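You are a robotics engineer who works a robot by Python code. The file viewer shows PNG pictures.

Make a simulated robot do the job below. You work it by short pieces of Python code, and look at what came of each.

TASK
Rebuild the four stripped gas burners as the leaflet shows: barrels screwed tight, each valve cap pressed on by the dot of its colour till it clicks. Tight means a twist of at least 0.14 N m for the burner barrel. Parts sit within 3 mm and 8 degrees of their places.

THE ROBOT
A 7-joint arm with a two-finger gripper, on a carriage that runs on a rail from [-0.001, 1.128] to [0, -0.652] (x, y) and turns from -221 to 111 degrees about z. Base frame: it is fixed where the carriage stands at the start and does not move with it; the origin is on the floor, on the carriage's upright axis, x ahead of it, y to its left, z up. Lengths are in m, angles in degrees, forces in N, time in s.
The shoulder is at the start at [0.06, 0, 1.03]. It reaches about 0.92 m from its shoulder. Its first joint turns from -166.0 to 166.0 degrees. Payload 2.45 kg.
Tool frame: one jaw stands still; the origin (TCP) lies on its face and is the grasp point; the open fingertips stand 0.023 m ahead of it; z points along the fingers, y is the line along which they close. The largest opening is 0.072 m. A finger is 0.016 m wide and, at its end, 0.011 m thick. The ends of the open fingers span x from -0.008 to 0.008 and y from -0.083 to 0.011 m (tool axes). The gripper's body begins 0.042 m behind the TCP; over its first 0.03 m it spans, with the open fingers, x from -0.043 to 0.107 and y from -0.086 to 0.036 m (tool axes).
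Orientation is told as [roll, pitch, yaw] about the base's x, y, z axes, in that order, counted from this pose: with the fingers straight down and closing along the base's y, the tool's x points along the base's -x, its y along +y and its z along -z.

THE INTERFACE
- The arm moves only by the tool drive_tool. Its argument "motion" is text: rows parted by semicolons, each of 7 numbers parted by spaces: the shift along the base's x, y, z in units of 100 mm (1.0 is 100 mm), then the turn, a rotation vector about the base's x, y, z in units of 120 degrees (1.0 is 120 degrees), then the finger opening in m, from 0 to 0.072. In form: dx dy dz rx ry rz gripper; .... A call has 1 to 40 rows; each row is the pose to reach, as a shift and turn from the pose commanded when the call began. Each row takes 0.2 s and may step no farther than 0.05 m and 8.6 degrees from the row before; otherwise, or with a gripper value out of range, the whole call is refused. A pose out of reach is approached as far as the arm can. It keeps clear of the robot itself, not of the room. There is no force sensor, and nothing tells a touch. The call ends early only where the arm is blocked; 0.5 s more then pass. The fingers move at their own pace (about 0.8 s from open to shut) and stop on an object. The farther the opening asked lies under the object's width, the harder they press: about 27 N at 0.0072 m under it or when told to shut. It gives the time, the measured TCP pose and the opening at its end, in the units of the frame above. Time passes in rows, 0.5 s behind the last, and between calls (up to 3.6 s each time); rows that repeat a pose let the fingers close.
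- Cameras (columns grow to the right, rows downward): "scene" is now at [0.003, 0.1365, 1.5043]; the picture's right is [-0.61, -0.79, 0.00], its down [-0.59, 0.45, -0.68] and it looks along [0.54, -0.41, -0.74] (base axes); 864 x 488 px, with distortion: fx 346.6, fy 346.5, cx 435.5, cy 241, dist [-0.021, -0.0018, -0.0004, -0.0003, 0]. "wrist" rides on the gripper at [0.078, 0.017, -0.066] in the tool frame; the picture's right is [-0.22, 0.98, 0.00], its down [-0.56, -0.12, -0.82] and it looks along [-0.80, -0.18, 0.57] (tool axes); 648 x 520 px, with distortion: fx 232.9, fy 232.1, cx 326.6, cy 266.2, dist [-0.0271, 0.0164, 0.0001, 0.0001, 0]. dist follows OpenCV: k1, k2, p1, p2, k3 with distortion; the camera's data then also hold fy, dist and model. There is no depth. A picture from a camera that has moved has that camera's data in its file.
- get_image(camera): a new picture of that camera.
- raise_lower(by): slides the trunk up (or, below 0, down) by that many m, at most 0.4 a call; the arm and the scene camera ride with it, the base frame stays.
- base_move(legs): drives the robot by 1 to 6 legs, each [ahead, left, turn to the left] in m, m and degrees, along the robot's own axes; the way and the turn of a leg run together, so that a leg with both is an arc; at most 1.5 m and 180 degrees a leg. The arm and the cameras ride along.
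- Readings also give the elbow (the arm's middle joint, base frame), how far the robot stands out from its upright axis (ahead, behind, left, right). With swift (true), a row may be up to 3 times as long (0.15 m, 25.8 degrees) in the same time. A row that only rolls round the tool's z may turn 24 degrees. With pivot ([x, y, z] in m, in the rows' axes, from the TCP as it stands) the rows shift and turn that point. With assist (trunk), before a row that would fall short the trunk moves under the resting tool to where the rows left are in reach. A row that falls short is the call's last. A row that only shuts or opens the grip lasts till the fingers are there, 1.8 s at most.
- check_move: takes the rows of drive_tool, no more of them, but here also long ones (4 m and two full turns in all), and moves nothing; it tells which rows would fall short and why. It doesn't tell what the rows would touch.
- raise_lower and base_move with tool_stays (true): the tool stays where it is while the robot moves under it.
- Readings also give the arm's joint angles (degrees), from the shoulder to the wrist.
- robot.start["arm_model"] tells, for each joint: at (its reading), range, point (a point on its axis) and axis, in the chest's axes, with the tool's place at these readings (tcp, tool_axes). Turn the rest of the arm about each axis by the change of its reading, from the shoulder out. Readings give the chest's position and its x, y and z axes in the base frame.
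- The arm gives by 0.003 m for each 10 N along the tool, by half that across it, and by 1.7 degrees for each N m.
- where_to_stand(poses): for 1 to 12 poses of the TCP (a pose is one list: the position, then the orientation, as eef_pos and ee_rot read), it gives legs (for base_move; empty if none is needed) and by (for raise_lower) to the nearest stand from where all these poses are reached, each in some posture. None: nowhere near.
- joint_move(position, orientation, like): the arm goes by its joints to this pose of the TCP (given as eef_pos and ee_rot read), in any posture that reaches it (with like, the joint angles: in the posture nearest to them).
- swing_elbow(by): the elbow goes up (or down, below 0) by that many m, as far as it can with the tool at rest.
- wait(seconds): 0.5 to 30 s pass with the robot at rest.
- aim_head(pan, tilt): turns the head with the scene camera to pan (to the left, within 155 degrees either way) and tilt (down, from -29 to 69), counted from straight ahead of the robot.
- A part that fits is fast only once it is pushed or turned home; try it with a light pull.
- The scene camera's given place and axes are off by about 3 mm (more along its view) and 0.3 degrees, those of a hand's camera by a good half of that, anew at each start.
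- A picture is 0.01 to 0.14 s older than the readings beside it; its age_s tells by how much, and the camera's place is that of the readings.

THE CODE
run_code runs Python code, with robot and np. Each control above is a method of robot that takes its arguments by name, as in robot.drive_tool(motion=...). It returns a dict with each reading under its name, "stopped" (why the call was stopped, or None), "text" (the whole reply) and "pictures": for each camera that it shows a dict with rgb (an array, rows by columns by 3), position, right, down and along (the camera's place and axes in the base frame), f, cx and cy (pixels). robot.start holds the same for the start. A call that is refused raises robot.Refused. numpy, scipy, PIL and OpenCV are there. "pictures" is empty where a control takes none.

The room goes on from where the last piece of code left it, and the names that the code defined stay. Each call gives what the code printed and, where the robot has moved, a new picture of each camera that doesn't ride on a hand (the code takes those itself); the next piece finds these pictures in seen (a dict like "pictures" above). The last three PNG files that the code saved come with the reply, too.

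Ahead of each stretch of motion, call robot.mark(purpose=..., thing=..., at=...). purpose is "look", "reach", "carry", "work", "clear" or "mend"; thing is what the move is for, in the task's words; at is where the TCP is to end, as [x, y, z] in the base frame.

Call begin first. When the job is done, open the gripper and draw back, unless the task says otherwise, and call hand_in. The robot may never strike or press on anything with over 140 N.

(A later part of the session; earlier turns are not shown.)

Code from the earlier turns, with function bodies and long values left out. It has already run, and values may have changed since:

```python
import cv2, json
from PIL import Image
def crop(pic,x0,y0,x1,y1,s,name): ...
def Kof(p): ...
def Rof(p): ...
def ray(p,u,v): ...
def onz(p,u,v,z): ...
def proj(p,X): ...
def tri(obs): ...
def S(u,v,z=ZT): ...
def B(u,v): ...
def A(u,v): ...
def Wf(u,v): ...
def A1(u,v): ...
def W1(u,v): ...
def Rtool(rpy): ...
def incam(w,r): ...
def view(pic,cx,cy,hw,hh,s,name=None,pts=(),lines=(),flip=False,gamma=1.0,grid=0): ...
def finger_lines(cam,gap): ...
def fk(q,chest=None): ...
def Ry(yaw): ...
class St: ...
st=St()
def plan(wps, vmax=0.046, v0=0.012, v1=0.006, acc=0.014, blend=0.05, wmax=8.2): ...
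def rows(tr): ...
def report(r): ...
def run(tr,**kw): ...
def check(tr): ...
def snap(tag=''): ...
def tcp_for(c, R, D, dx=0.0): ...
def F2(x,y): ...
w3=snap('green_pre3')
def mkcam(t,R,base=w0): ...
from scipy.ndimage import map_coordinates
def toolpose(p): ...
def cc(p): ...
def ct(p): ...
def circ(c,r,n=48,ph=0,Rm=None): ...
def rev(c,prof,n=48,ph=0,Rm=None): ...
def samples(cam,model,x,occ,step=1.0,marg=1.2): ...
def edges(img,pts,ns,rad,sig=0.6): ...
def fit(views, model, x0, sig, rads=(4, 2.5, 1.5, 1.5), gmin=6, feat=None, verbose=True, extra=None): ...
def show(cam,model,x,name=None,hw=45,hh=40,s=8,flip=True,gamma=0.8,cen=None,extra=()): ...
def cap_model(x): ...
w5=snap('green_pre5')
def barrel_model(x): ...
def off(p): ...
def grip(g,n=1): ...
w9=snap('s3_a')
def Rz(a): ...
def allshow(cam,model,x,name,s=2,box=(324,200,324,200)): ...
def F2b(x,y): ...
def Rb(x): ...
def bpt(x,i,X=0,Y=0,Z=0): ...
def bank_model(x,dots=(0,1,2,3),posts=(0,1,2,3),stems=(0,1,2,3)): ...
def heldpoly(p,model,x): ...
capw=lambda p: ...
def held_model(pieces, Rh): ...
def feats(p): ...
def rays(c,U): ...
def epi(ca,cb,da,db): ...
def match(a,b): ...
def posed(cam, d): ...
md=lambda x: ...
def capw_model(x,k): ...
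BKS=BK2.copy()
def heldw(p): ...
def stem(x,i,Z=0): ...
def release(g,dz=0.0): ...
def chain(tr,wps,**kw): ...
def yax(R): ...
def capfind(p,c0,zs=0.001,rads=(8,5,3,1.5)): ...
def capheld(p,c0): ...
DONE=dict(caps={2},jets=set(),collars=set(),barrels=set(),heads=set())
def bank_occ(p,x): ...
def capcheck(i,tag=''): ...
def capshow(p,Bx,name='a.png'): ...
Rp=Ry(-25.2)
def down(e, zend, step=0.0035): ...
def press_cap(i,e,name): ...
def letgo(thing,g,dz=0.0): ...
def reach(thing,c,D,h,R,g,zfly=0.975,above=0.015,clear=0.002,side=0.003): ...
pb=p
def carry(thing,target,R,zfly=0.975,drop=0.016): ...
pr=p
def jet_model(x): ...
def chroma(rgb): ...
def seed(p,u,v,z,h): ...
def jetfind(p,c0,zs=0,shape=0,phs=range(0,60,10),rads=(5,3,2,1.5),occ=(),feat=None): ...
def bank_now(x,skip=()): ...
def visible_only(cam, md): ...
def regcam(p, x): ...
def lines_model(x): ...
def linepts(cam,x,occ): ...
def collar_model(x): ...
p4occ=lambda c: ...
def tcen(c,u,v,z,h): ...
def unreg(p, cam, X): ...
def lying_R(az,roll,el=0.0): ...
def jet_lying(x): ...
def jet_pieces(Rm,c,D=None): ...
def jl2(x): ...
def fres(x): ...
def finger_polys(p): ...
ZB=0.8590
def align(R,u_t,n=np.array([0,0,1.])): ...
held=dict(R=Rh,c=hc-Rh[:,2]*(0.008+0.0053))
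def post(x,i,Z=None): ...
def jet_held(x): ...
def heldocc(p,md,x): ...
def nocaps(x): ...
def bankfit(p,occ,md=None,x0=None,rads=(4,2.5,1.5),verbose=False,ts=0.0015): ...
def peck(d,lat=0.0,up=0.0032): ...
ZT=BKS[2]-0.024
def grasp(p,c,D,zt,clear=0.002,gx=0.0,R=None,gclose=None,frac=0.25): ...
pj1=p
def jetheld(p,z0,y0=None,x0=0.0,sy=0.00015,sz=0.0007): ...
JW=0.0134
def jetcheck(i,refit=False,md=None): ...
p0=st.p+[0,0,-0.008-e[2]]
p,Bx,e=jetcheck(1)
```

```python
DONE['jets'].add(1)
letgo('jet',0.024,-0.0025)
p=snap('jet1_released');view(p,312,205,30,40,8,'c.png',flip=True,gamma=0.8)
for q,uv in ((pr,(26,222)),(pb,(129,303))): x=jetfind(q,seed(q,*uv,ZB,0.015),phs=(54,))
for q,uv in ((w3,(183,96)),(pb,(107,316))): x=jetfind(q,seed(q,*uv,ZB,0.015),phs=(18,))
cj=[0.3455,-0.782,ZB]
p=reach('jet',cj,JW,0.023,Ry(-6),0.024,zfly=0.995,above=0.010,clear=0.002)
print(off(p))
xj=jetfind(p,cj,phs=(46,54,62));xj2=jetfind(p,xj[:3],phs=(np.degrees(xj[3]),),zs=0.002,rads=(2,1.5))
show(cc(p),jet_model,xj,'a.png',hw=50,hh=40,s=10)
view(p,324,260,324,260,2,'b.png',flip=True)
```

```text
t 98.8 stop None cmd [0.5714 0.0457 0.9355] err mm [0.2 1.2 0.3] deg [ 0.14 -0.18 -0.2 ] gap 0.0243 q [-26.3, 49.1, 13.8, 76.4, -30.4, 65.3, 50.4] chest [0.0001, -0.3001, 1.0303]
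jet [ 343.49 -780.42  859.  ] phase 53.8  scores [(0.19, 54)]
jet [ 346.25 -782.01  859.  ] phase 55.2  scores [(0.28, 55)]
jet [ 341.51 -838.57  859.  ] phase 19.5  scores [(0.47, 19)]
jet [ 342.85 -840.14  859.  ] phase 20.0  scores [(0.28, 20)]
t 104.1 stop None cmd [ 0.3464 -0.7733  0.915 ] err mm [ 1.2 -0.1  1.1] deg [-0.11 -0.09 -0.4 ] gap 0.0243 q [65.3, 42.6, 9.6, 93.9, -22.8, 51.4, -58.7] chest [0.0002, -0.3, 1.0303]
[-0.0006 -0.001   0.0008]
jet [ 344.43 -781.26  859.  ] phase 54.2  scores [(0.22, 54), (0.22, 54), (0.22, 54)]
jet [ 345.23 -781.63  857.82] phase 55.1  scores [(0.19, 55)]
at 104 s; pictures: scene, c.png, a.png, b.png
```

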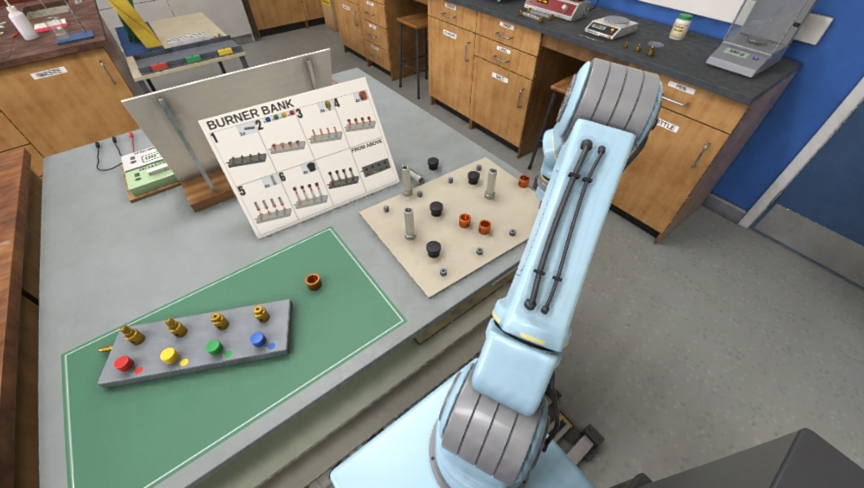

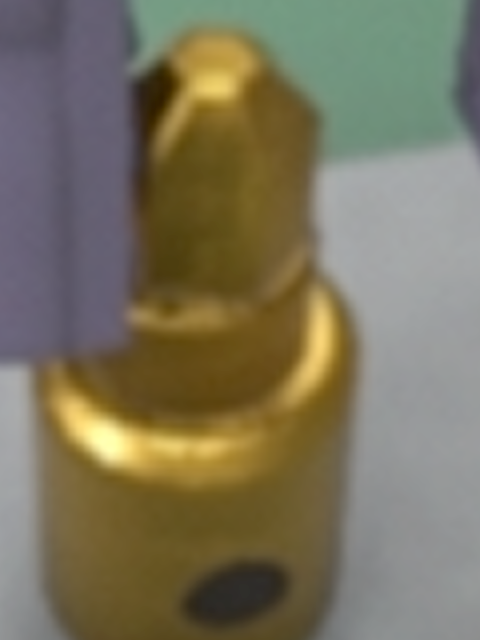

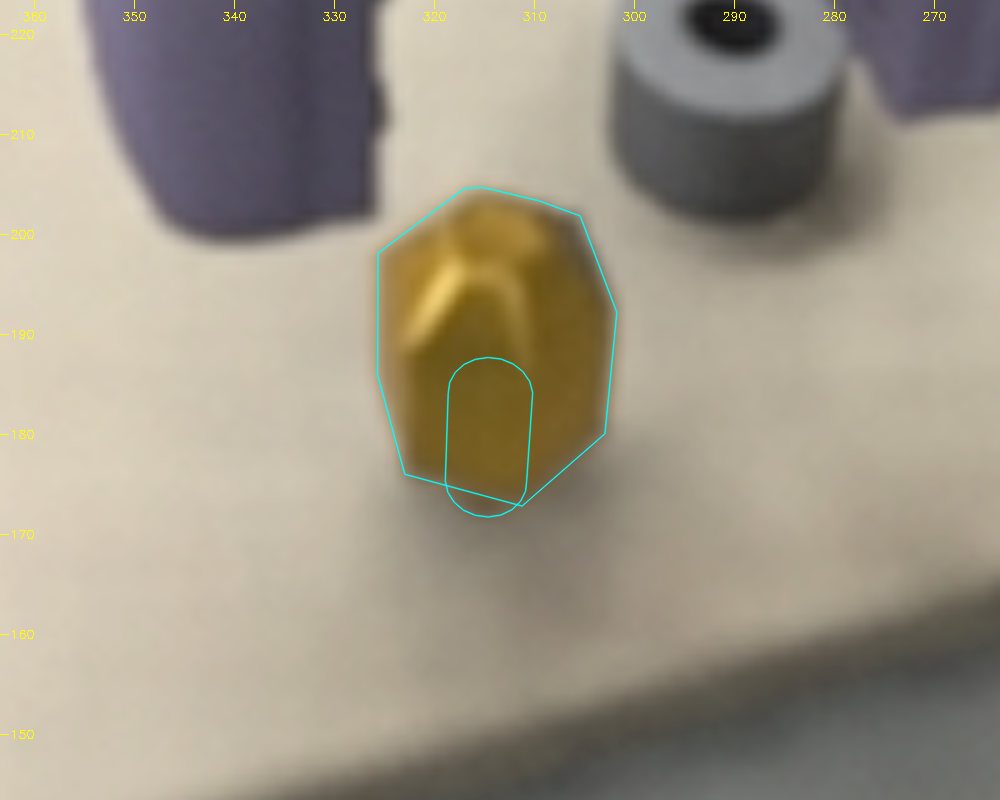

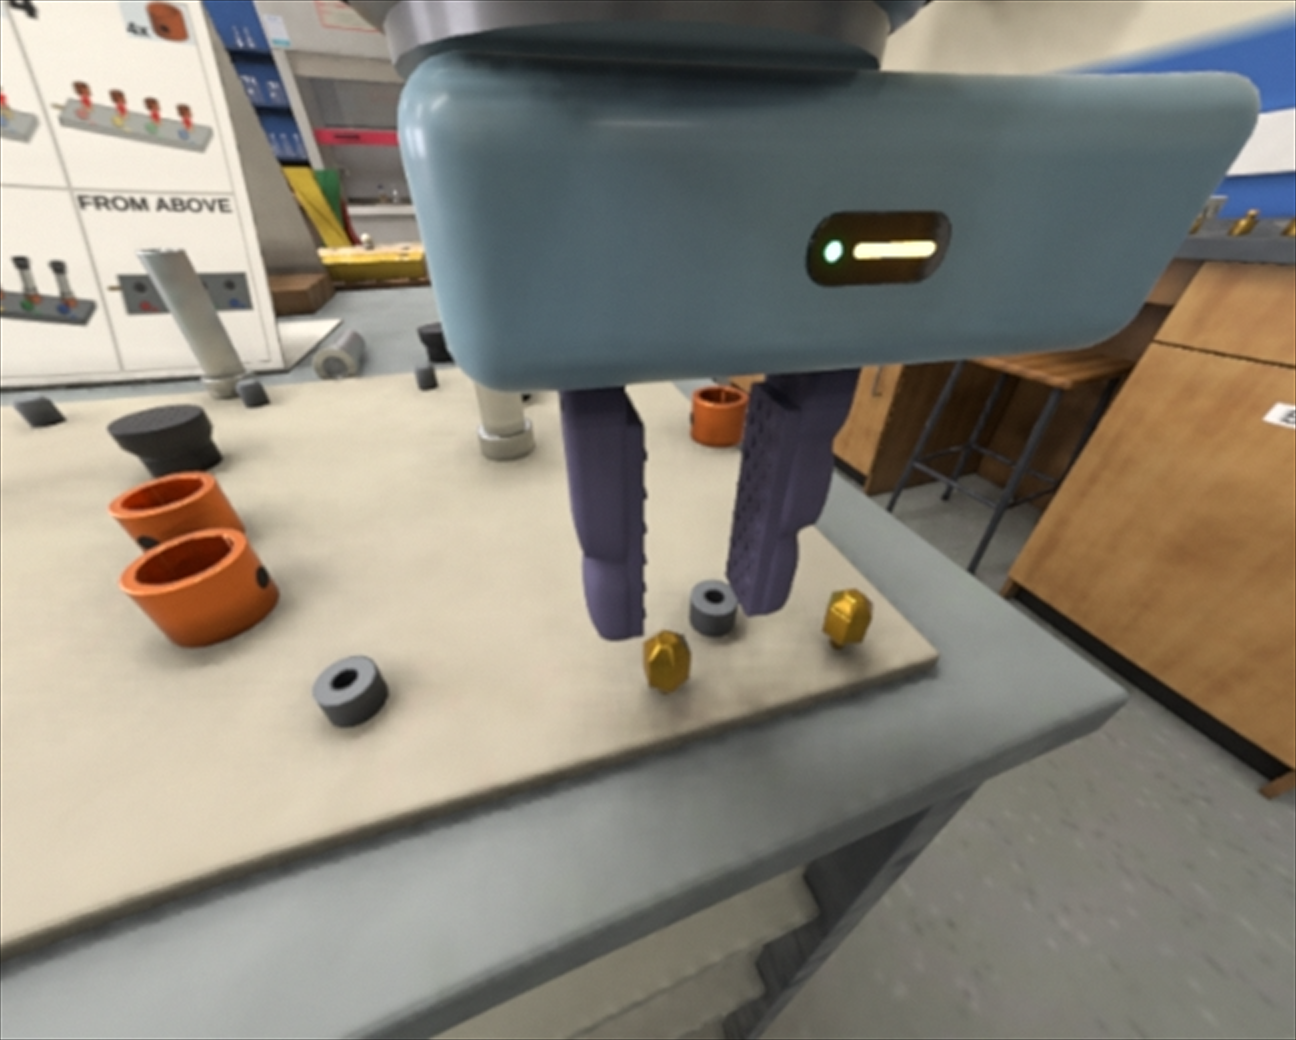

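```python
pj3=p
p=snap('j3_pre2');xj=jetfind(p,xj[:3],phs=(54,),zs=0.001,rads=(3,2,1.5));assert jetfind.score<0.35
r=grasp(p,xj[:3],JW,0.0115,clear=0.0015,R=Ry(-5.5),gclose=0.002)
p=snap('j3_held')
xh=jetheld(p,0.0343,y0=-0.00607,sy=0.0001)
a=show(ct(p),jet_held,xh,hw=30,hh=35,s=8,gamma=0.7,cen=(313,212));b=view(p,313,212,30,35,8,flip=True,gamma=0.7)
Image.fromarray(np.hstack([a,b])).save('b.png')
assert 0.0118<r['finger_gap']<0.0132 and fit.med<0.25 and fit.n>30
held['c']=xh[:3].copy()
r=carry('jet',post(BKS,2)+[0,0,0.007],Rp,zfly=1.005,drop=0.015)
p,Bx,e=jetcheck(2,True)
```

```text
jet [ 345.11 -781.57  857.98] phase 55.1  scores [(0.18, 55)]
t 105.8 stop None cmd [ 0.3465 -0.7725  0.8917] err mm [ 0.9  1.1 -0.4] deg [-0.12 -0.19  0.1 ] gap 0.012 q [65.9, 44.7, 10.7, 94.8, -23.9, 48.1, -56.8] chest [0.0006, -0.2992, 1.0289]
fit [ 0.29 -6.08 34.1   0.    0.    0.  ] sd [0.31 0.08 0.3  0.   0.   0.  ] n 41 med 0.27
Traceback (most recent call last):
  File "code79", line 9, in <module>
    assert 0.0118<r['finger_gap']<0.0132 and fit.med<0.25 and fit.n>30
           ^^^^^^^^^^^^^^^^^^^^^^^^^^^^^^^^^^^^^^^^^^^^^^^^^^^^^^^^^^^
AssertionError
at 106 s; pictures: scene, b.png
```

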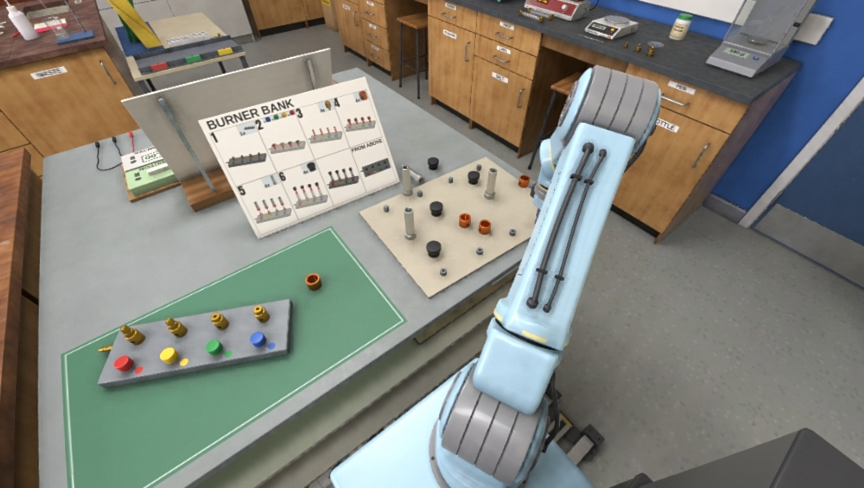

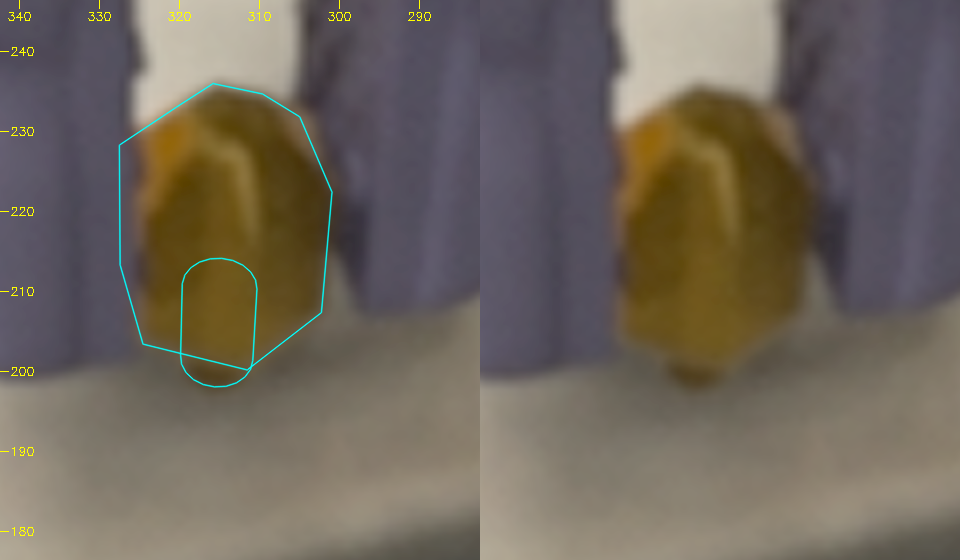

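```python
held['c']=xh[:3].copy()
r=carry('jet',post(BKS,2)+[0,0,0.007],Rp,zfly=1.005,drop=0.015)
p,Bx,e=jetcheck(2,True)
```

```text
t 110.8 stop None cmd [ 0.5396 -0.0262  0.9515] err mm [ 1.8 -1.   0.6] deg [-0.31  0.04  0.1 ] gap 0.012 q [-18.8, 39.9, 16.4, 92.7, -29.5, 57.8, 50.7] chest [0.0007, -0.2992, 1.0293]
fit [ 0.71 -6.02 33.49  0.    0.    0.  ] sd [0.23 0.09 0.26 0.   0.   0.  ] n 41 med 0.16
bank [554.18   3.47 873.69] yaw -25.21 tilt [-0.1   0.07] n 1333 med 0.17
pin end - hole [ 0.82 -0.66  8.98] in bank axes [ 1.02 -0.27  8.98]
at 111 s; pictures: scene, a.png
```

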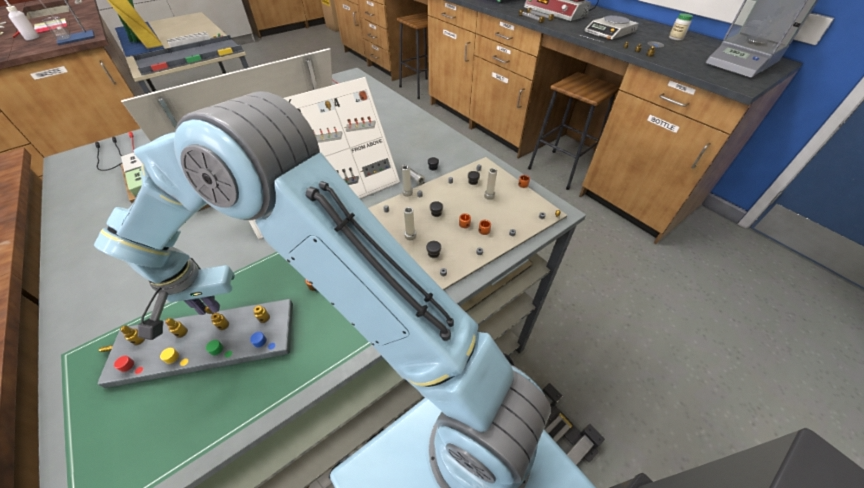

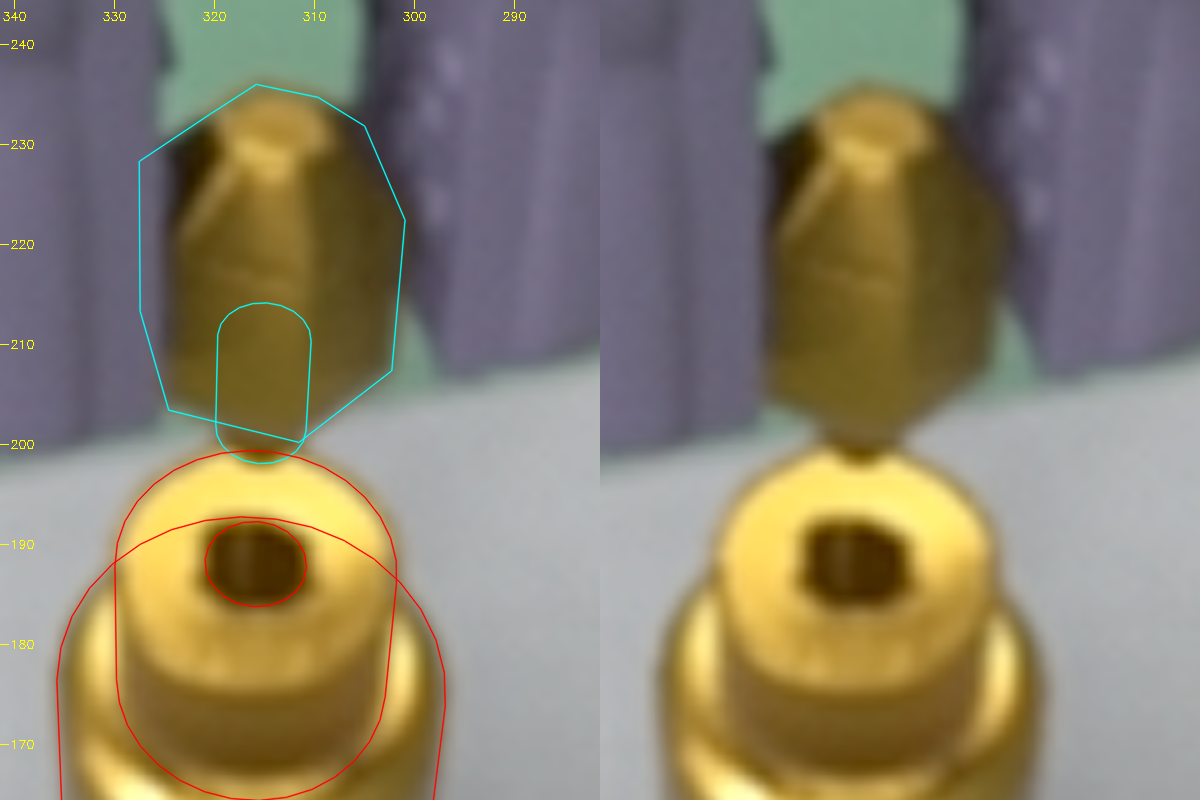

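```python
held['c']=np.array([0.0005,-0.00605,0.0338]);e=heldw(p)-post(Bx,2)
def jet_in(i,e):
    run(down(e*[0.8,0.8,1],0.0015,step=0.0027));p,Bx,e=jetcheck(i)
    if np.hypot(*e[:2])>0.0009 and e[2]>0.0009:
        run(down(e*[0.8,0.8,1],0.0005,step=0.002));p,Bx,e=jetcheck(i)
    run(down(e*[0.8,0.8,1],-0.002,step=0.0016));p,Bx,e=jetcheck(i)
    if e[2]<-0.001:
        run([(st.p+[0,0,(-0.0088-e[2])*k/3],st.R,st.g) for k in range(1,4)]);p,Bx,e=jetcheck(i)
    return p,Bx,e
p,Bx,e=jet_in(2,e)
```

```text
t 111.6 stop None cmd [ 0.5391 -0.0258  0.9437] err mm [-0.1 -1.   0.5] deg [-0.31  0.04  0.1 ] gap 0.012 q [-19.0, 40.6, 16.2, 93.1, -29.4, 56.5, 51.3] chest [0.0007, -0.2992, 1.0293]
bank [552.72   5.55 874.5 ] yaw -25.11 tilt [-0.12  0.09] n 1405 med 0.18
pin end - hole [-0.31 -0.1   0.7 ] in bank axes [-0.24 -0.23  0.7 ]
t 112.2 stop None cmd [ 0.5394 -0.0257  0.941 ] err mm [ 1.7 -0.7  1.3] deg [-0.4   0.08  0.1 ] gap 0.012 q [-19.1, 40.9, 16.1, 93.0, -29.4, 56.4, 51.4] chest [0.0007, -0.2993, 1.0293]
bank [553.78   4.16 875.57] yaw -25.17 tilt [-0.12  0.1 ] n 1399 med 0.18
pin end - hole [ 0.3   0.07 -1.96] in bank axes [ 0.24  0.19 -1.96]
t 113.0 stop None cmd [ 0.5394 -0.0257  0.9341] err mm [ 2.8 -1.1  1.5] deg [-0.45 -0.01  0.1 ] gap 0.012 q [-19.4, 41.5, 15.8, 93.2, -29.4, 55.5, 52.0] chest [0.0005, -0.2995, 1.0293]
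bank [553.24   5.07 875.93] yaw -25.21 tilt [-0.08  0.08] n 1423 med 0.19
pin end - hole [ 0.48 -0.07 -8.35] in bank axes [ 0.47  0.15 -8.35]
at 113 s; pictures: scene, a.png
```

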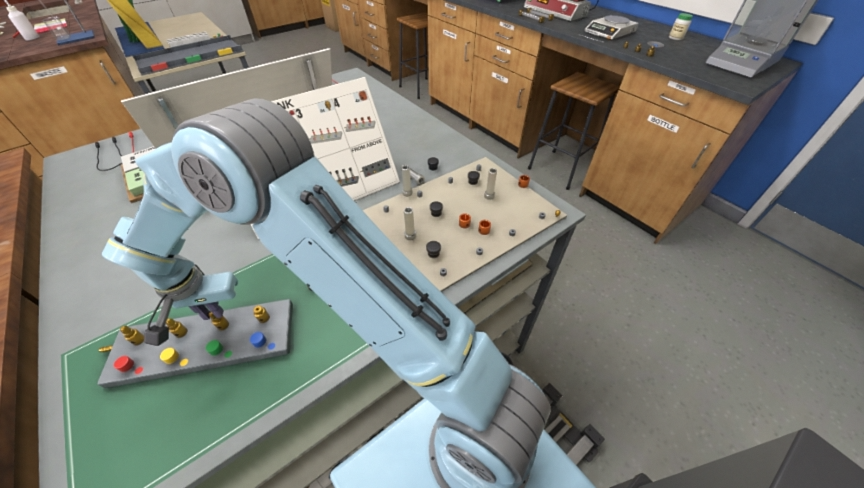

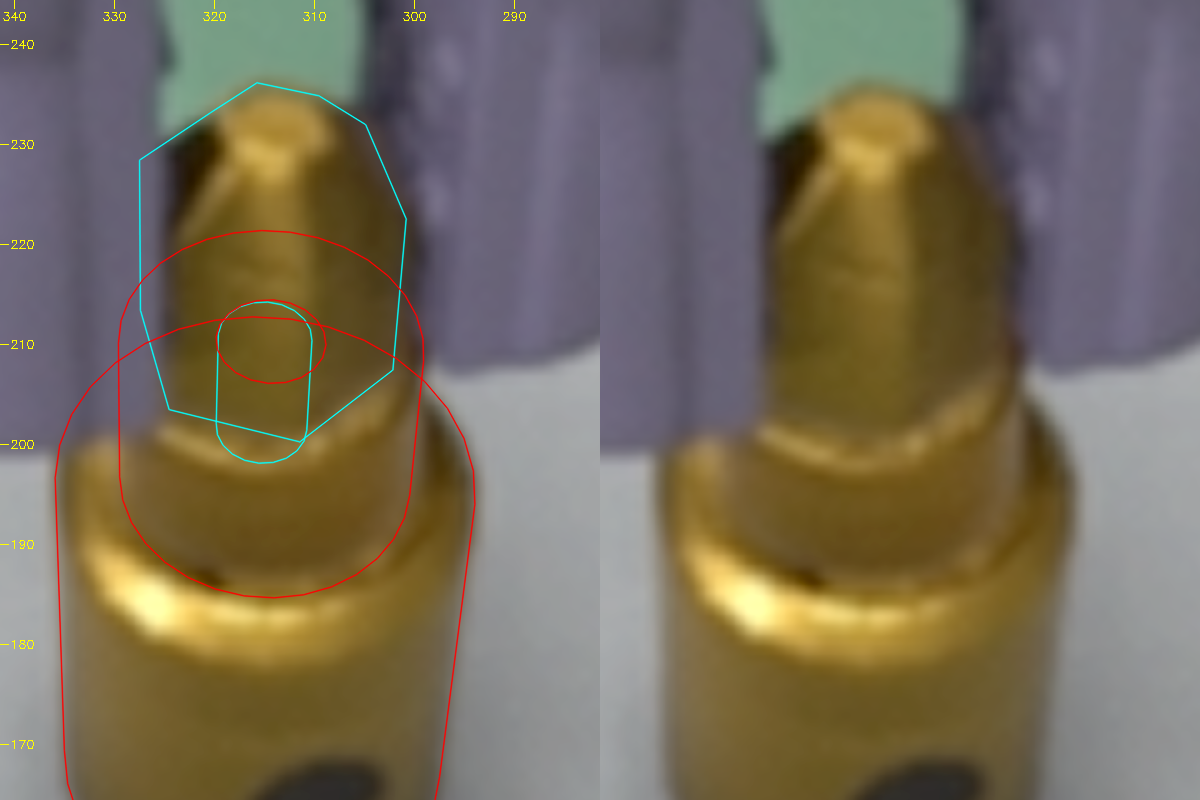

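```python
DONE['jets'].add(2)
def reach(thing,c,D,h,R,g,zfly=0.975,above=0.015,clear=0.002,side=0.0025,zup=None):
    pre=np.array(c)+[0,0,h+above+0.023]+yax(R)*(D/2+clear)
    robot.mark(purpose='reach',thing=thing,at=(pre-[0,0,above+0.01]).round(3).tolist())
    s0=st.p+yax(st.R)*side+[0,0,0.001];up=s0.copy();up[2]=max(zup or zfly,st.p[2]+0.02)
    tr=chain([(s0,st.R,st.g)],[(up,),(np.r_[pre[:2],max(zfly,pre[2]+0.03)],R,g),(pre,)],blend=0.05,v1=0.005,acc=0.012)
    r=run(tr);return snap(thing+'_pre')
letgo('jet',0.024)
cj=[0.3425,-0.8395,ZB]
p=reach('jet',cj,JW,0.023,Ry(-41),0.024,zfly=0.995,above=0.010,clear=0.002)
print(off(p))
xj=jetfind(p,cj,phs=(11,19,27));xj2=jetfind(p,xj[:3],phs=(np.degrees(xj[3]),),zs=0.001,rads=(2,1.5))
show(cc(p),jet_model,xj2,'a.png',hw=50,hh=40,s=10)
view(p,324,260,324,260,2,'b.png',flip=True)
```

```text
t 113.6 stop None cmd [ 0.5394 -0.0257  0.9341] err mm [ 0.5  1.5 -1. ] deg [0.  0.  0.2] gap 0.0241 q [-19.2, 41.6, 16.0, 93.3, -29.1, 55.1, 51.9] chest [0.0006, -0.2991, 1.0292]
t 119.2 stop None cmd [ 0.3482 -0.8329  0.915 ] err mm [1.4 1.2 1.2] deg [-0.08  0.07  0.2 ] gap 0.0241 q [64.4, 48.7, 4.9, 80.2, -20.9, 60.1, -33.4] chest [0.0006, -0.2992, 1.0291]
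[-0.0006  0.0014  0.0002]
jet [ 340.47 -837.7   859.  ] phase 17.7  scores [(0.2, 18), (0.2, 18), (0.2, 18)]
jet [ 340.67 -838.07  858.47] phase 18.3  scores [(0.19, 18)]
at 119 s; pictures: scene, a.png, b.png
```

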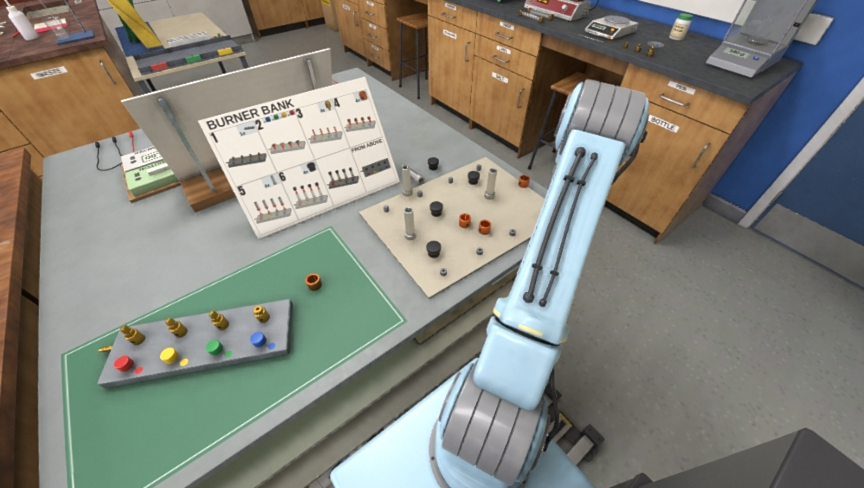

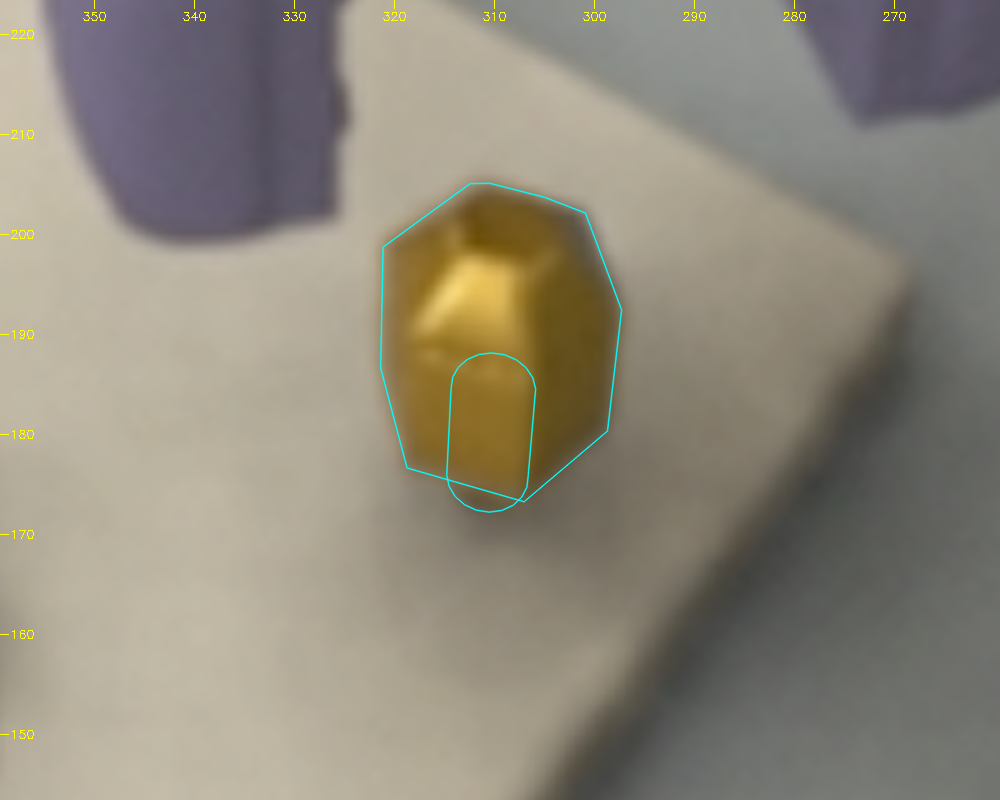

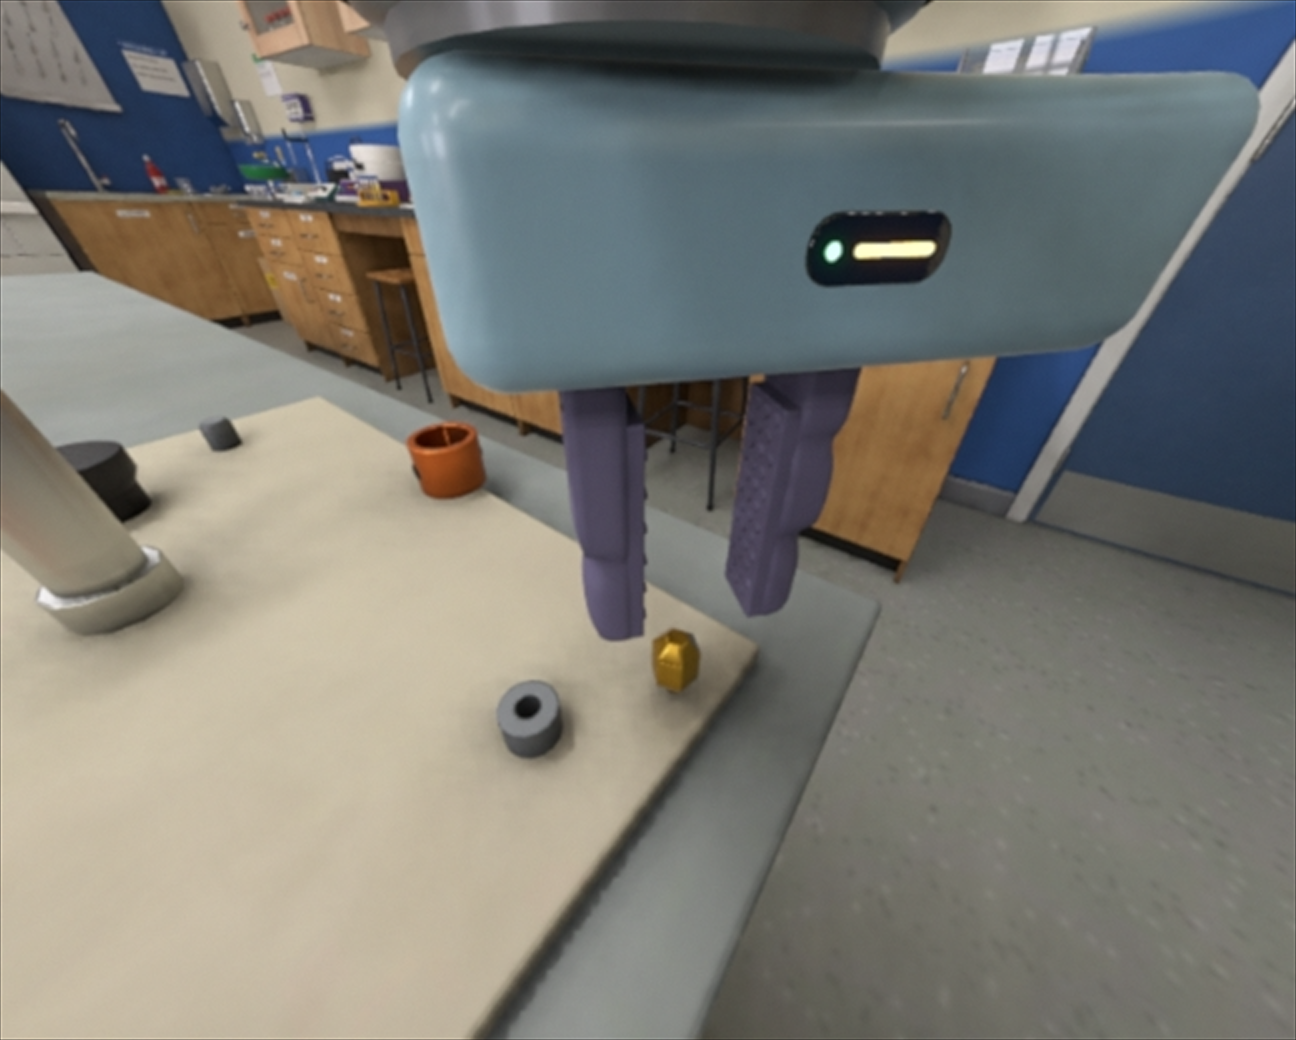

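```python
pj4=p
p=snap('j4_pre2');xj=jetfind(p,xj2[:3],phs=(18,),zs=0.001,rads=(3,2,1.5));assert jetfind.score<0.35
r=grasp(p,xj[:3],JW,0.0115,clear=0.0015,R=Ry(-41.7),gclose=0.002)
p=snap('j4_held')
xh=jetheld(p,0.0343,y0=-0.00607,sy=0.0001)
a=show(ct(p),jet_held,xh,hw=30,hh=35,s=8,gamma=0.7,cen=(313,212));b=view(p,313,212,30,35,8,flip=True,gamma=0.7)
Image.fromarray(np.hstack([a,b])).save('b.png')
assert 0.0118<r['finger_gap']<0.0132 and fit.med<0.35 and fit.n>30
held['c']=xh[:3].copy()
r=carry('jet',post(BKS,3)+[0,0,0.006],Rp,zfly=1.005,drop=0.015)
p,Bx,e=jetcheck(3,True)
```

```text
jet [ 340.67 -838.06  858.46] phase 18.3  scores [(0.19, 18)]
t 120.8 stop None cmd [ 0.3467 -0.8333  0.8927] err mm [ 2.4 -0.4  1.2] deg [-0.07  0.07  0.1 ] gap 0.0124 q [64.4, 50.4, 4.6, 80.8, -20.1, 57.2, -31.8] chest [0.0006, -0.2992, 1.0291]
fit [ 0.48 -6.02 35.48  0.    0.    0.  ] sd [0.24 0.08 0.25 0.   0.   0.  ] n 47 med 0.13
t 125.9 stop None cmd [ 0.5058 -0.0988  0.9518] err mm [ 1.6 -0.3 -0.8] deg [ 0.   0.  -0.2] gap 0.0124 q [-10.9, 33.3, 18.0, 106.8, -27.4, 49.1, 49.6] chest [0.0006, -0.2992, 1.0288]
fit [ 0.46 -6.02 35.33  0.    0.    0.  ] sd [0.21 0.08 0.24 0.   0.   0.  ] n 46 med 0.03
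bank [553.17   4.9  874.88] yaw -25.28 tilt [-0.12  0.06] n 855 med 0.17
pin end - hole [ 1.13 -0.37  5.87] in bank axes [1.18 0.14 5.87]
at 126 s; pictures: scene, b.png, a.png
```

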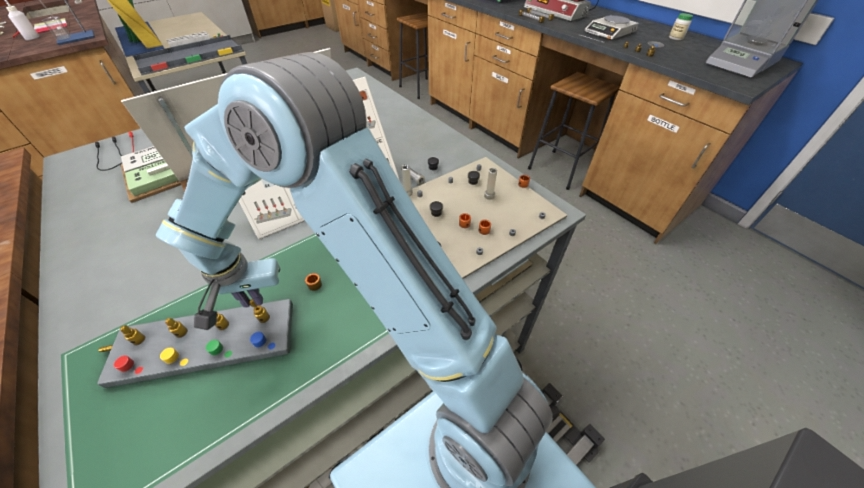

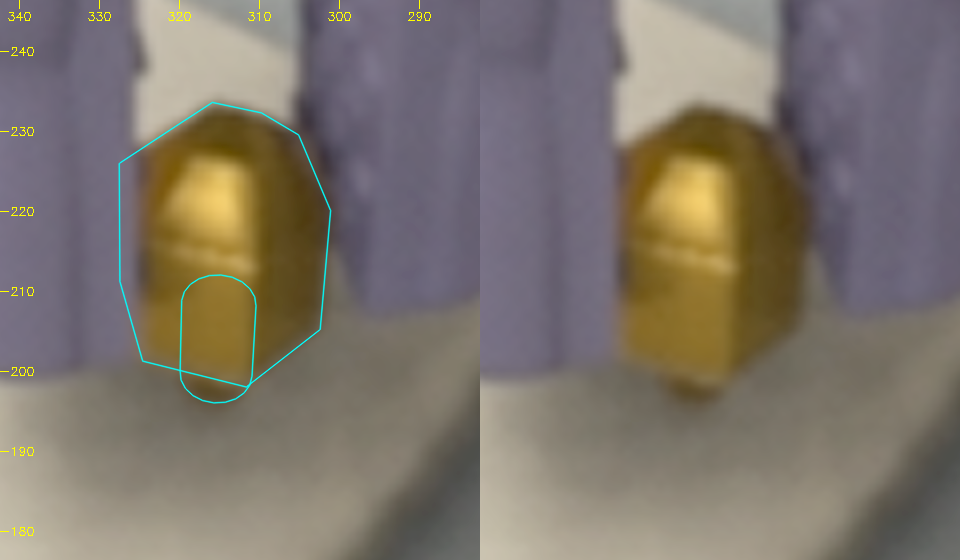

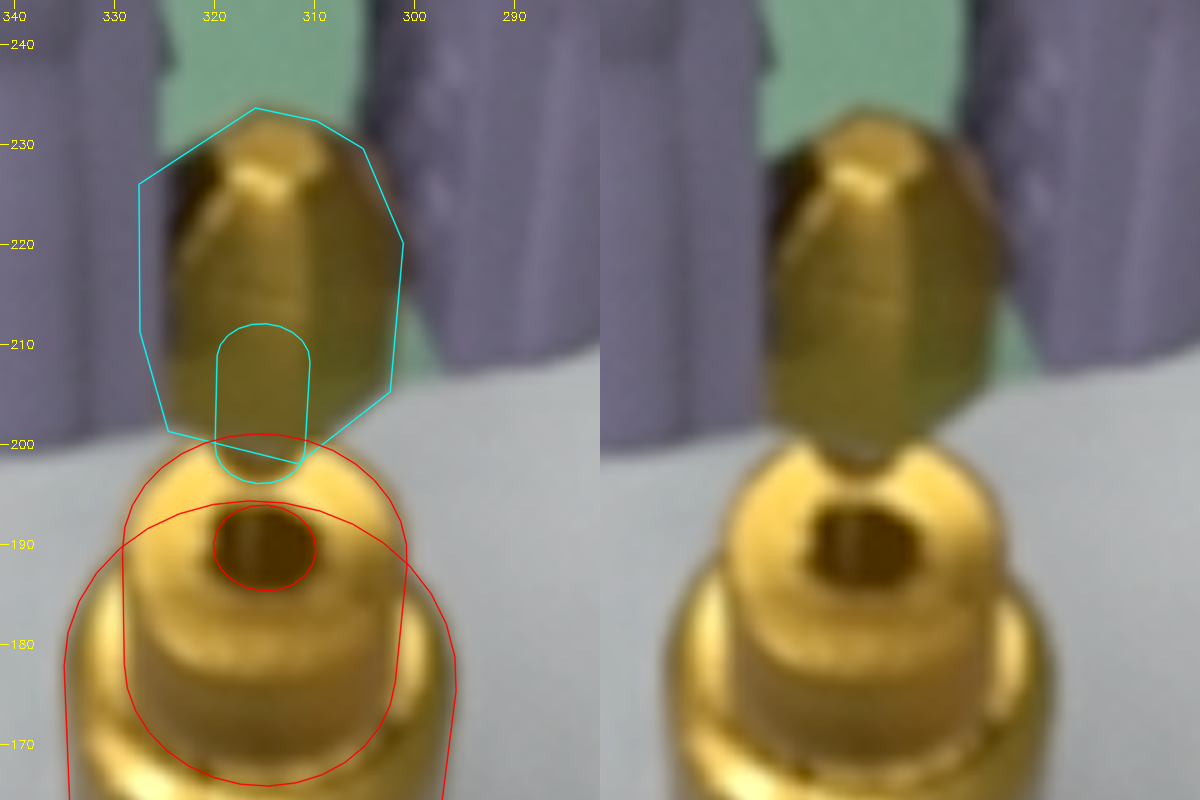

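```python
held['c']=np.array([0.00052,-0.00602,0.03535]);e=heldw(p)-post(Bx,3)
p,Bx,e=jet_in(3,e)
```

```text
t 126.8 stop None cmd [ 0.5049 -0.0985  0.9473] err mm [ 1.2 -0.1  1. ] deg [ 0.   0.  -0.1] gap 0.0124 q [-11.1, 33.6, 17.9, 107.1, -27.4, 48.5, 50.0] chest [0.0006, -0.2992, 1.0288]
bank [553.66   4.21 875.39] yaw -25.22 tilt [-0.13  0.1 ] n 898 med 0.17
pin end - hole [0.26 0.56 1.74] in bank axes [-0.01  0.61  1.74]
t 127.7 stop None cmd [ 0.5047 -0.099   0.9436] err mm [ 1.4 -0.6 -0.3] deg [ 0.   0.  -0.2] gap 0.0124 q [-11.2, 33.9, 17.7, 107.4, -27.4, 47.8, 50.4] chest [0.0007, -0.2992, 1.0288]
bank [553.47   4.36 874.71] yaw -25.26 tilt [-0.12  0.1 ] n 886 med 0.17
pin end - hole [-0.4  -0.23 -1.23] in bank axes [-0.26 -0.37 -1.23]
t 128.6 stop None cmd [ 0.5047 -0.099   0.936 ] err mm [ 0.9 -0.3  1.1] deg [ 0.   0.  -0.2] gap 0.0124 q [-11.4, 34.5, 17.4, 107.6, -27.4, 46.8, 50.9] chest [0.0005, -0.2993, 1.0289]
bank [553.37   4.41 874.71] yaw -25.24 tilt [-0.04  0.07] n 899 med 0.17
pin end - hole [ 0.   -0.28 -8.36] in bank axes [ 0.13 -0.24 -8.36]
at 129 s; pictures: scene, a.png
```

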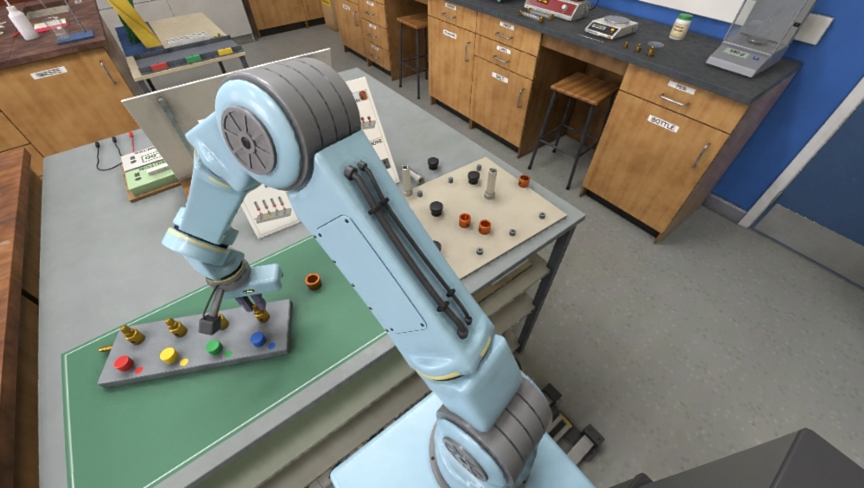

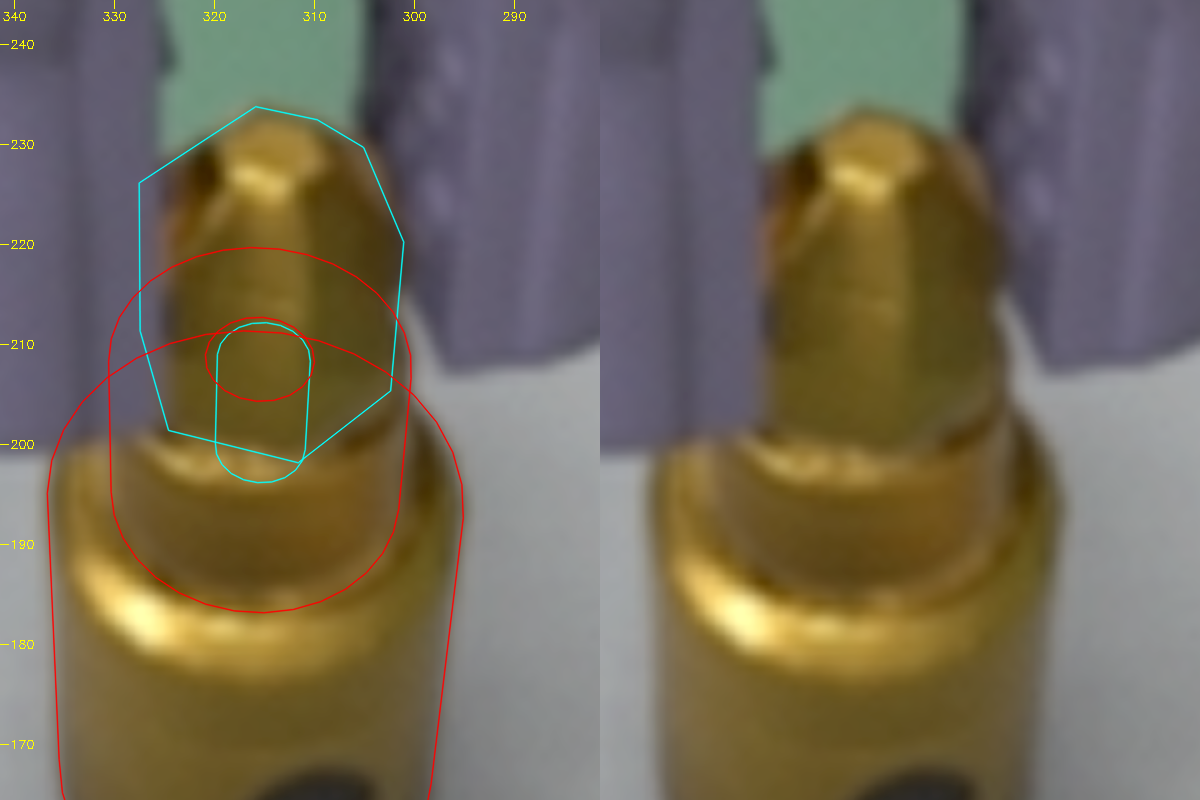

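```python
DONE['jets'].add(3);pj_last=p
CD=[0.0155,0.025,0.0123]
def oncyl(c,u,v,cen,r):
    o,d=ray(c,u,v);a=d[:2]@d[:2];b=2*d[:2]@(o[:2]-cen[:2]);k=(o[:2]-cen[:2])@(o[:2]-cen[:2])-r*r
    t=(-b-np.sqrt(max(b*b-4*a*k,0)))/(2*a);X=o+t*d-cen[:3];return np.degrees(np.arctan2(X[1],X[0])),X[2]
def dot_pts(cen,az,r,zd,rd,Rm=np.eye(3)):
    a=np.arange(24)*np.pi/12;n=np.array([np.cos(az),np.sin(az),0]);t=np.array([-n[1],n[0],0])
    return (n*r+np.outer(np.cos(a)*rd,t)+np.outer(zd+np.sin(a)*rd,[0,0,1]))@Rm.T+cen
ZD,RD=0.0125,0.0036
def finddot(c,x,free=False):
    # darkest grey patch on the collar's wall
    f=c['rgb'].astype(float);red=f[...,0]-f[...,2];best=[]
    for az in np.radians(np.arange(0,360,2)):
        n=np.array([np.cos(az),np.sin(az),0]);v=c['position']-(x[:3]+n*x[3]);v[2]=0
        if n@v/np.linalg.norm(v)<0.35: continue
        U=proj(c,dot_pts(x[:3],az,x[3],ZD,RD*0.6));
        if U.min()<2 or U[:,0].max()>645 or any(cv2.pointPolygonTest(o,tuple(map(float,U.mean(0))),True)>-2 for o in finger_polys(c)): continue
        best.append((map_coordinates(red,[U[:,1],U[:,0]],order=1).mean(),az))
    if not best: return None
    best.sort();az=best[0][1]
    md=lambda y:[dict(X=dot_pts(x[:3],y[0],x[3]+0.0002,y[1],y[2]))]
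    y=fit([(c,finger_polys(c))],md,[az,ZD,RD],[0.1,0.002 if free else 0.0005,0.001 if free else 0.0002],rads=(2,1.5),verbose=False,gmin=4)
    print('dot az %.1f (mod 180: %.1f) z %.1f r %.1f redness %.0f / %.0f'%(np.degrees(y[0]),np.degrees(y[0])%180,y[1]*1000,y[2]*1000,best[0][0],np.median([b[0] for b in best])));return y
def collarfind(p,c0,zs=0,rads=(3,2.5,2,1.5),shape=0):
    return fit([(cc(p),finger_polys(p))],collar_model,[*c0,*CD],[.004,.004,zs,shape,shape,shape],rads=rads)
ims=[];CO={}
for nm,q,uv,z in (('c4',pj_last,None,ZT),('c4',w9,(200,257),ZT),('c1',pr,(362,101),ZB),('c2',pr,(196,85),ZB),('c2',pj1,F2(1060,383),ZB),('c3',w5,F2(977,522),ZB),('c3',pj4,F2(444,435),ZB)):
    c=cc(q);c0=[0.535,-0.2245,ZT] if uv is None else tcen(c,*uv,z,0.025)
    x=collarfind(q,c0,rads=(4,3,2,1.5));print(nm,end=' ');y=finddot(c,x,True);CO[nm]=(x,y)
    ex=[] if y is None else [(proj(c,dot_pts(x[:3],y[0],x[3],y[1],y[2])),(255,0,255))]
    hw=75 if q is pr else 40
    ims.append(cv2.resize(show(c,collar_model,x,hw=hw,hh=hw,s=4,extra=ex),(320,320)))
Image.fromarray(np.vstack([np.hstack(ims[:4]),np.hstack(ims[4:]+[ims[0]*0])])).save('a.png')
```

```text
fit [ 535.19 -225.48  850.61   15.5    25.     12.3 ] sd [0.06 0.08 0.   0.   0.   0.  ] n 125 med 0.11
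c4 dot az 84.8 (mod 180: 84.8) z 11.8 r 3.5 redness 18 / 44
fit [ 533.25 -225.37  850.61   15.5    25.     12.3 ] sd [0.12 0.24 0.   0.   0.   0.  ] n 131 med 0.36
c4 dot az 179.9 (mod 180: 179.9) z 12.3 r 2.5 redness 18 / 47
fit [ 470.43 -619.95  859.     15.5    25.     12.3 ] sd [0.01 0.01 0.   0.   0.   0.  ] n 456 med 0.45
c1 dot az 163.3 (mod 180: 163.3) z 12.6 r 3.8 redness 28 / 72
fit [ 421.31 -645.26  859.     15.5    25.     12.3 ] sd [0.01 0.01 0.   0.   0.   0.  ] n 606 med 0.51
c2 dot az 87.4 (mod 180: 87.4) z 11.7 r 3.8 redness 25 / 79
fit [ 424.11 -645.11  859.     15.5    25.     12.3 ] sd [0.07 0.16 0.   0.   0.   0.  ] n 178 med 0.13
c2 dot az 88.3 (mod 180: 88.3) z 12.2 r 3.6 redness 29 / 104
fit [ 492.46 -872.62  859.     15.5    25.     12.3 ] sd [0.04 0.04 0.   0.   0.   0.  ] n 274 med 0.26
c3 dot az 81.1 (mod 180: 81.1) z 11.8 r 3.9 redness 28 / 94
fit [ 491.71 -868.9   859.     15.5    25.     12.3 ] sd [0.1  0.07 0.   0.   0.   0.  ] n 175 med 0.24
c3 dot az 213.5 (mod 180: 33.5) z 11.0 r 3.3 redness 49 / 95
at 129 s; pictures: a.png
```

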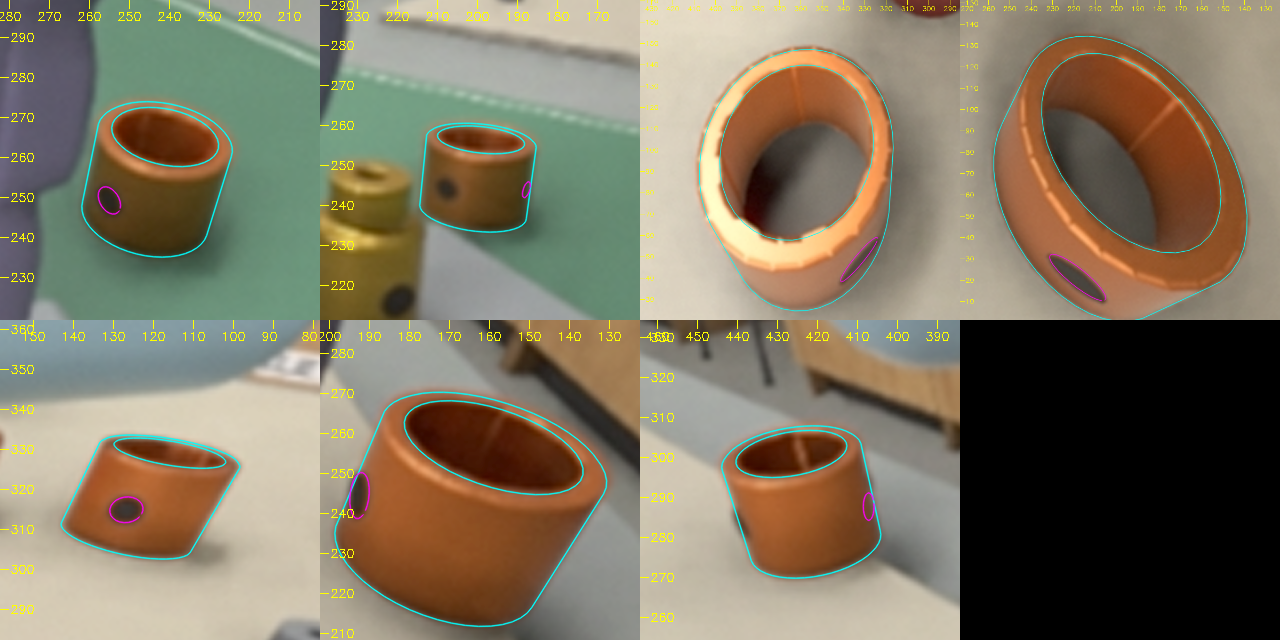

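```python
ZD,RD=0.012,0.0037;CW=0.031
letgo('jet',0.024)
cc4=[0.5352,-0.2252,ZT]
p=reach('collar',cc4,CW,0.025,Ry(-95),0.044,zfly=0.975,above=0.012,clear=0.002)
print(off(p))
xc=collarfind(p,cc4,rads=(6,3,2,1.5));xc2=collarfind(p,xc[:3],shape=0.0005,rads=(2,1.5));yd=finddot(cc(p),xc,True)
show(cc(p),collar_model,xc,'a.png',hw=70,hh=60,s=7,extra=[(proj(cc(p),dot_pts(xc[:3],yd[0],xc[3],yd[1],yd[2])),(255,0,255))])
view(p,324,260,324,260,2,'b.png',flip=True)
```

```text
t 129.2 stop None cmd [ 0.5047 -0.099   0.936 ] err mm [2.1 0.1 1. ] deg [-0.13 -0.05 -0.2 ] gap 0.0245 q [-11.5, 34.6, 17.3, 107.6, -27.4, 46.6, 51.0] chest [0.0006, -0.2992, 1.0288]
t 132.6 stop None cmd [ 0.5526 -0.2267  0.9106] err mm [ 1.3 -0.3  1.8] deg [ 0.2  -0.02 -0.2 ] gap 0.0445 q [-8.1, 37.1, 0.2, 106.4, -11.0, 42.4, 92.5] chest [-0.0002, -0.299, 1.0306]
[0.0024 0.0019 0.0025]
fit [ 536.4  -223.19  850.61   15.5    25.     12.3 ] sd [0.03 0.02 0.   0.   0.   0.  ] n 309 med 0.13
fit [ 536.28 -223.32  850.61   15.7    24.5    12.08] sd [0.04 0.06 0.   0.04 0.11 0.03] n 317 med 0.13
dot az 85.1 (mod 180: 85.1) z 11.6 r 3.6 redness 10 / 36
at 133 s; pictures: scene, a.png, b.png
```

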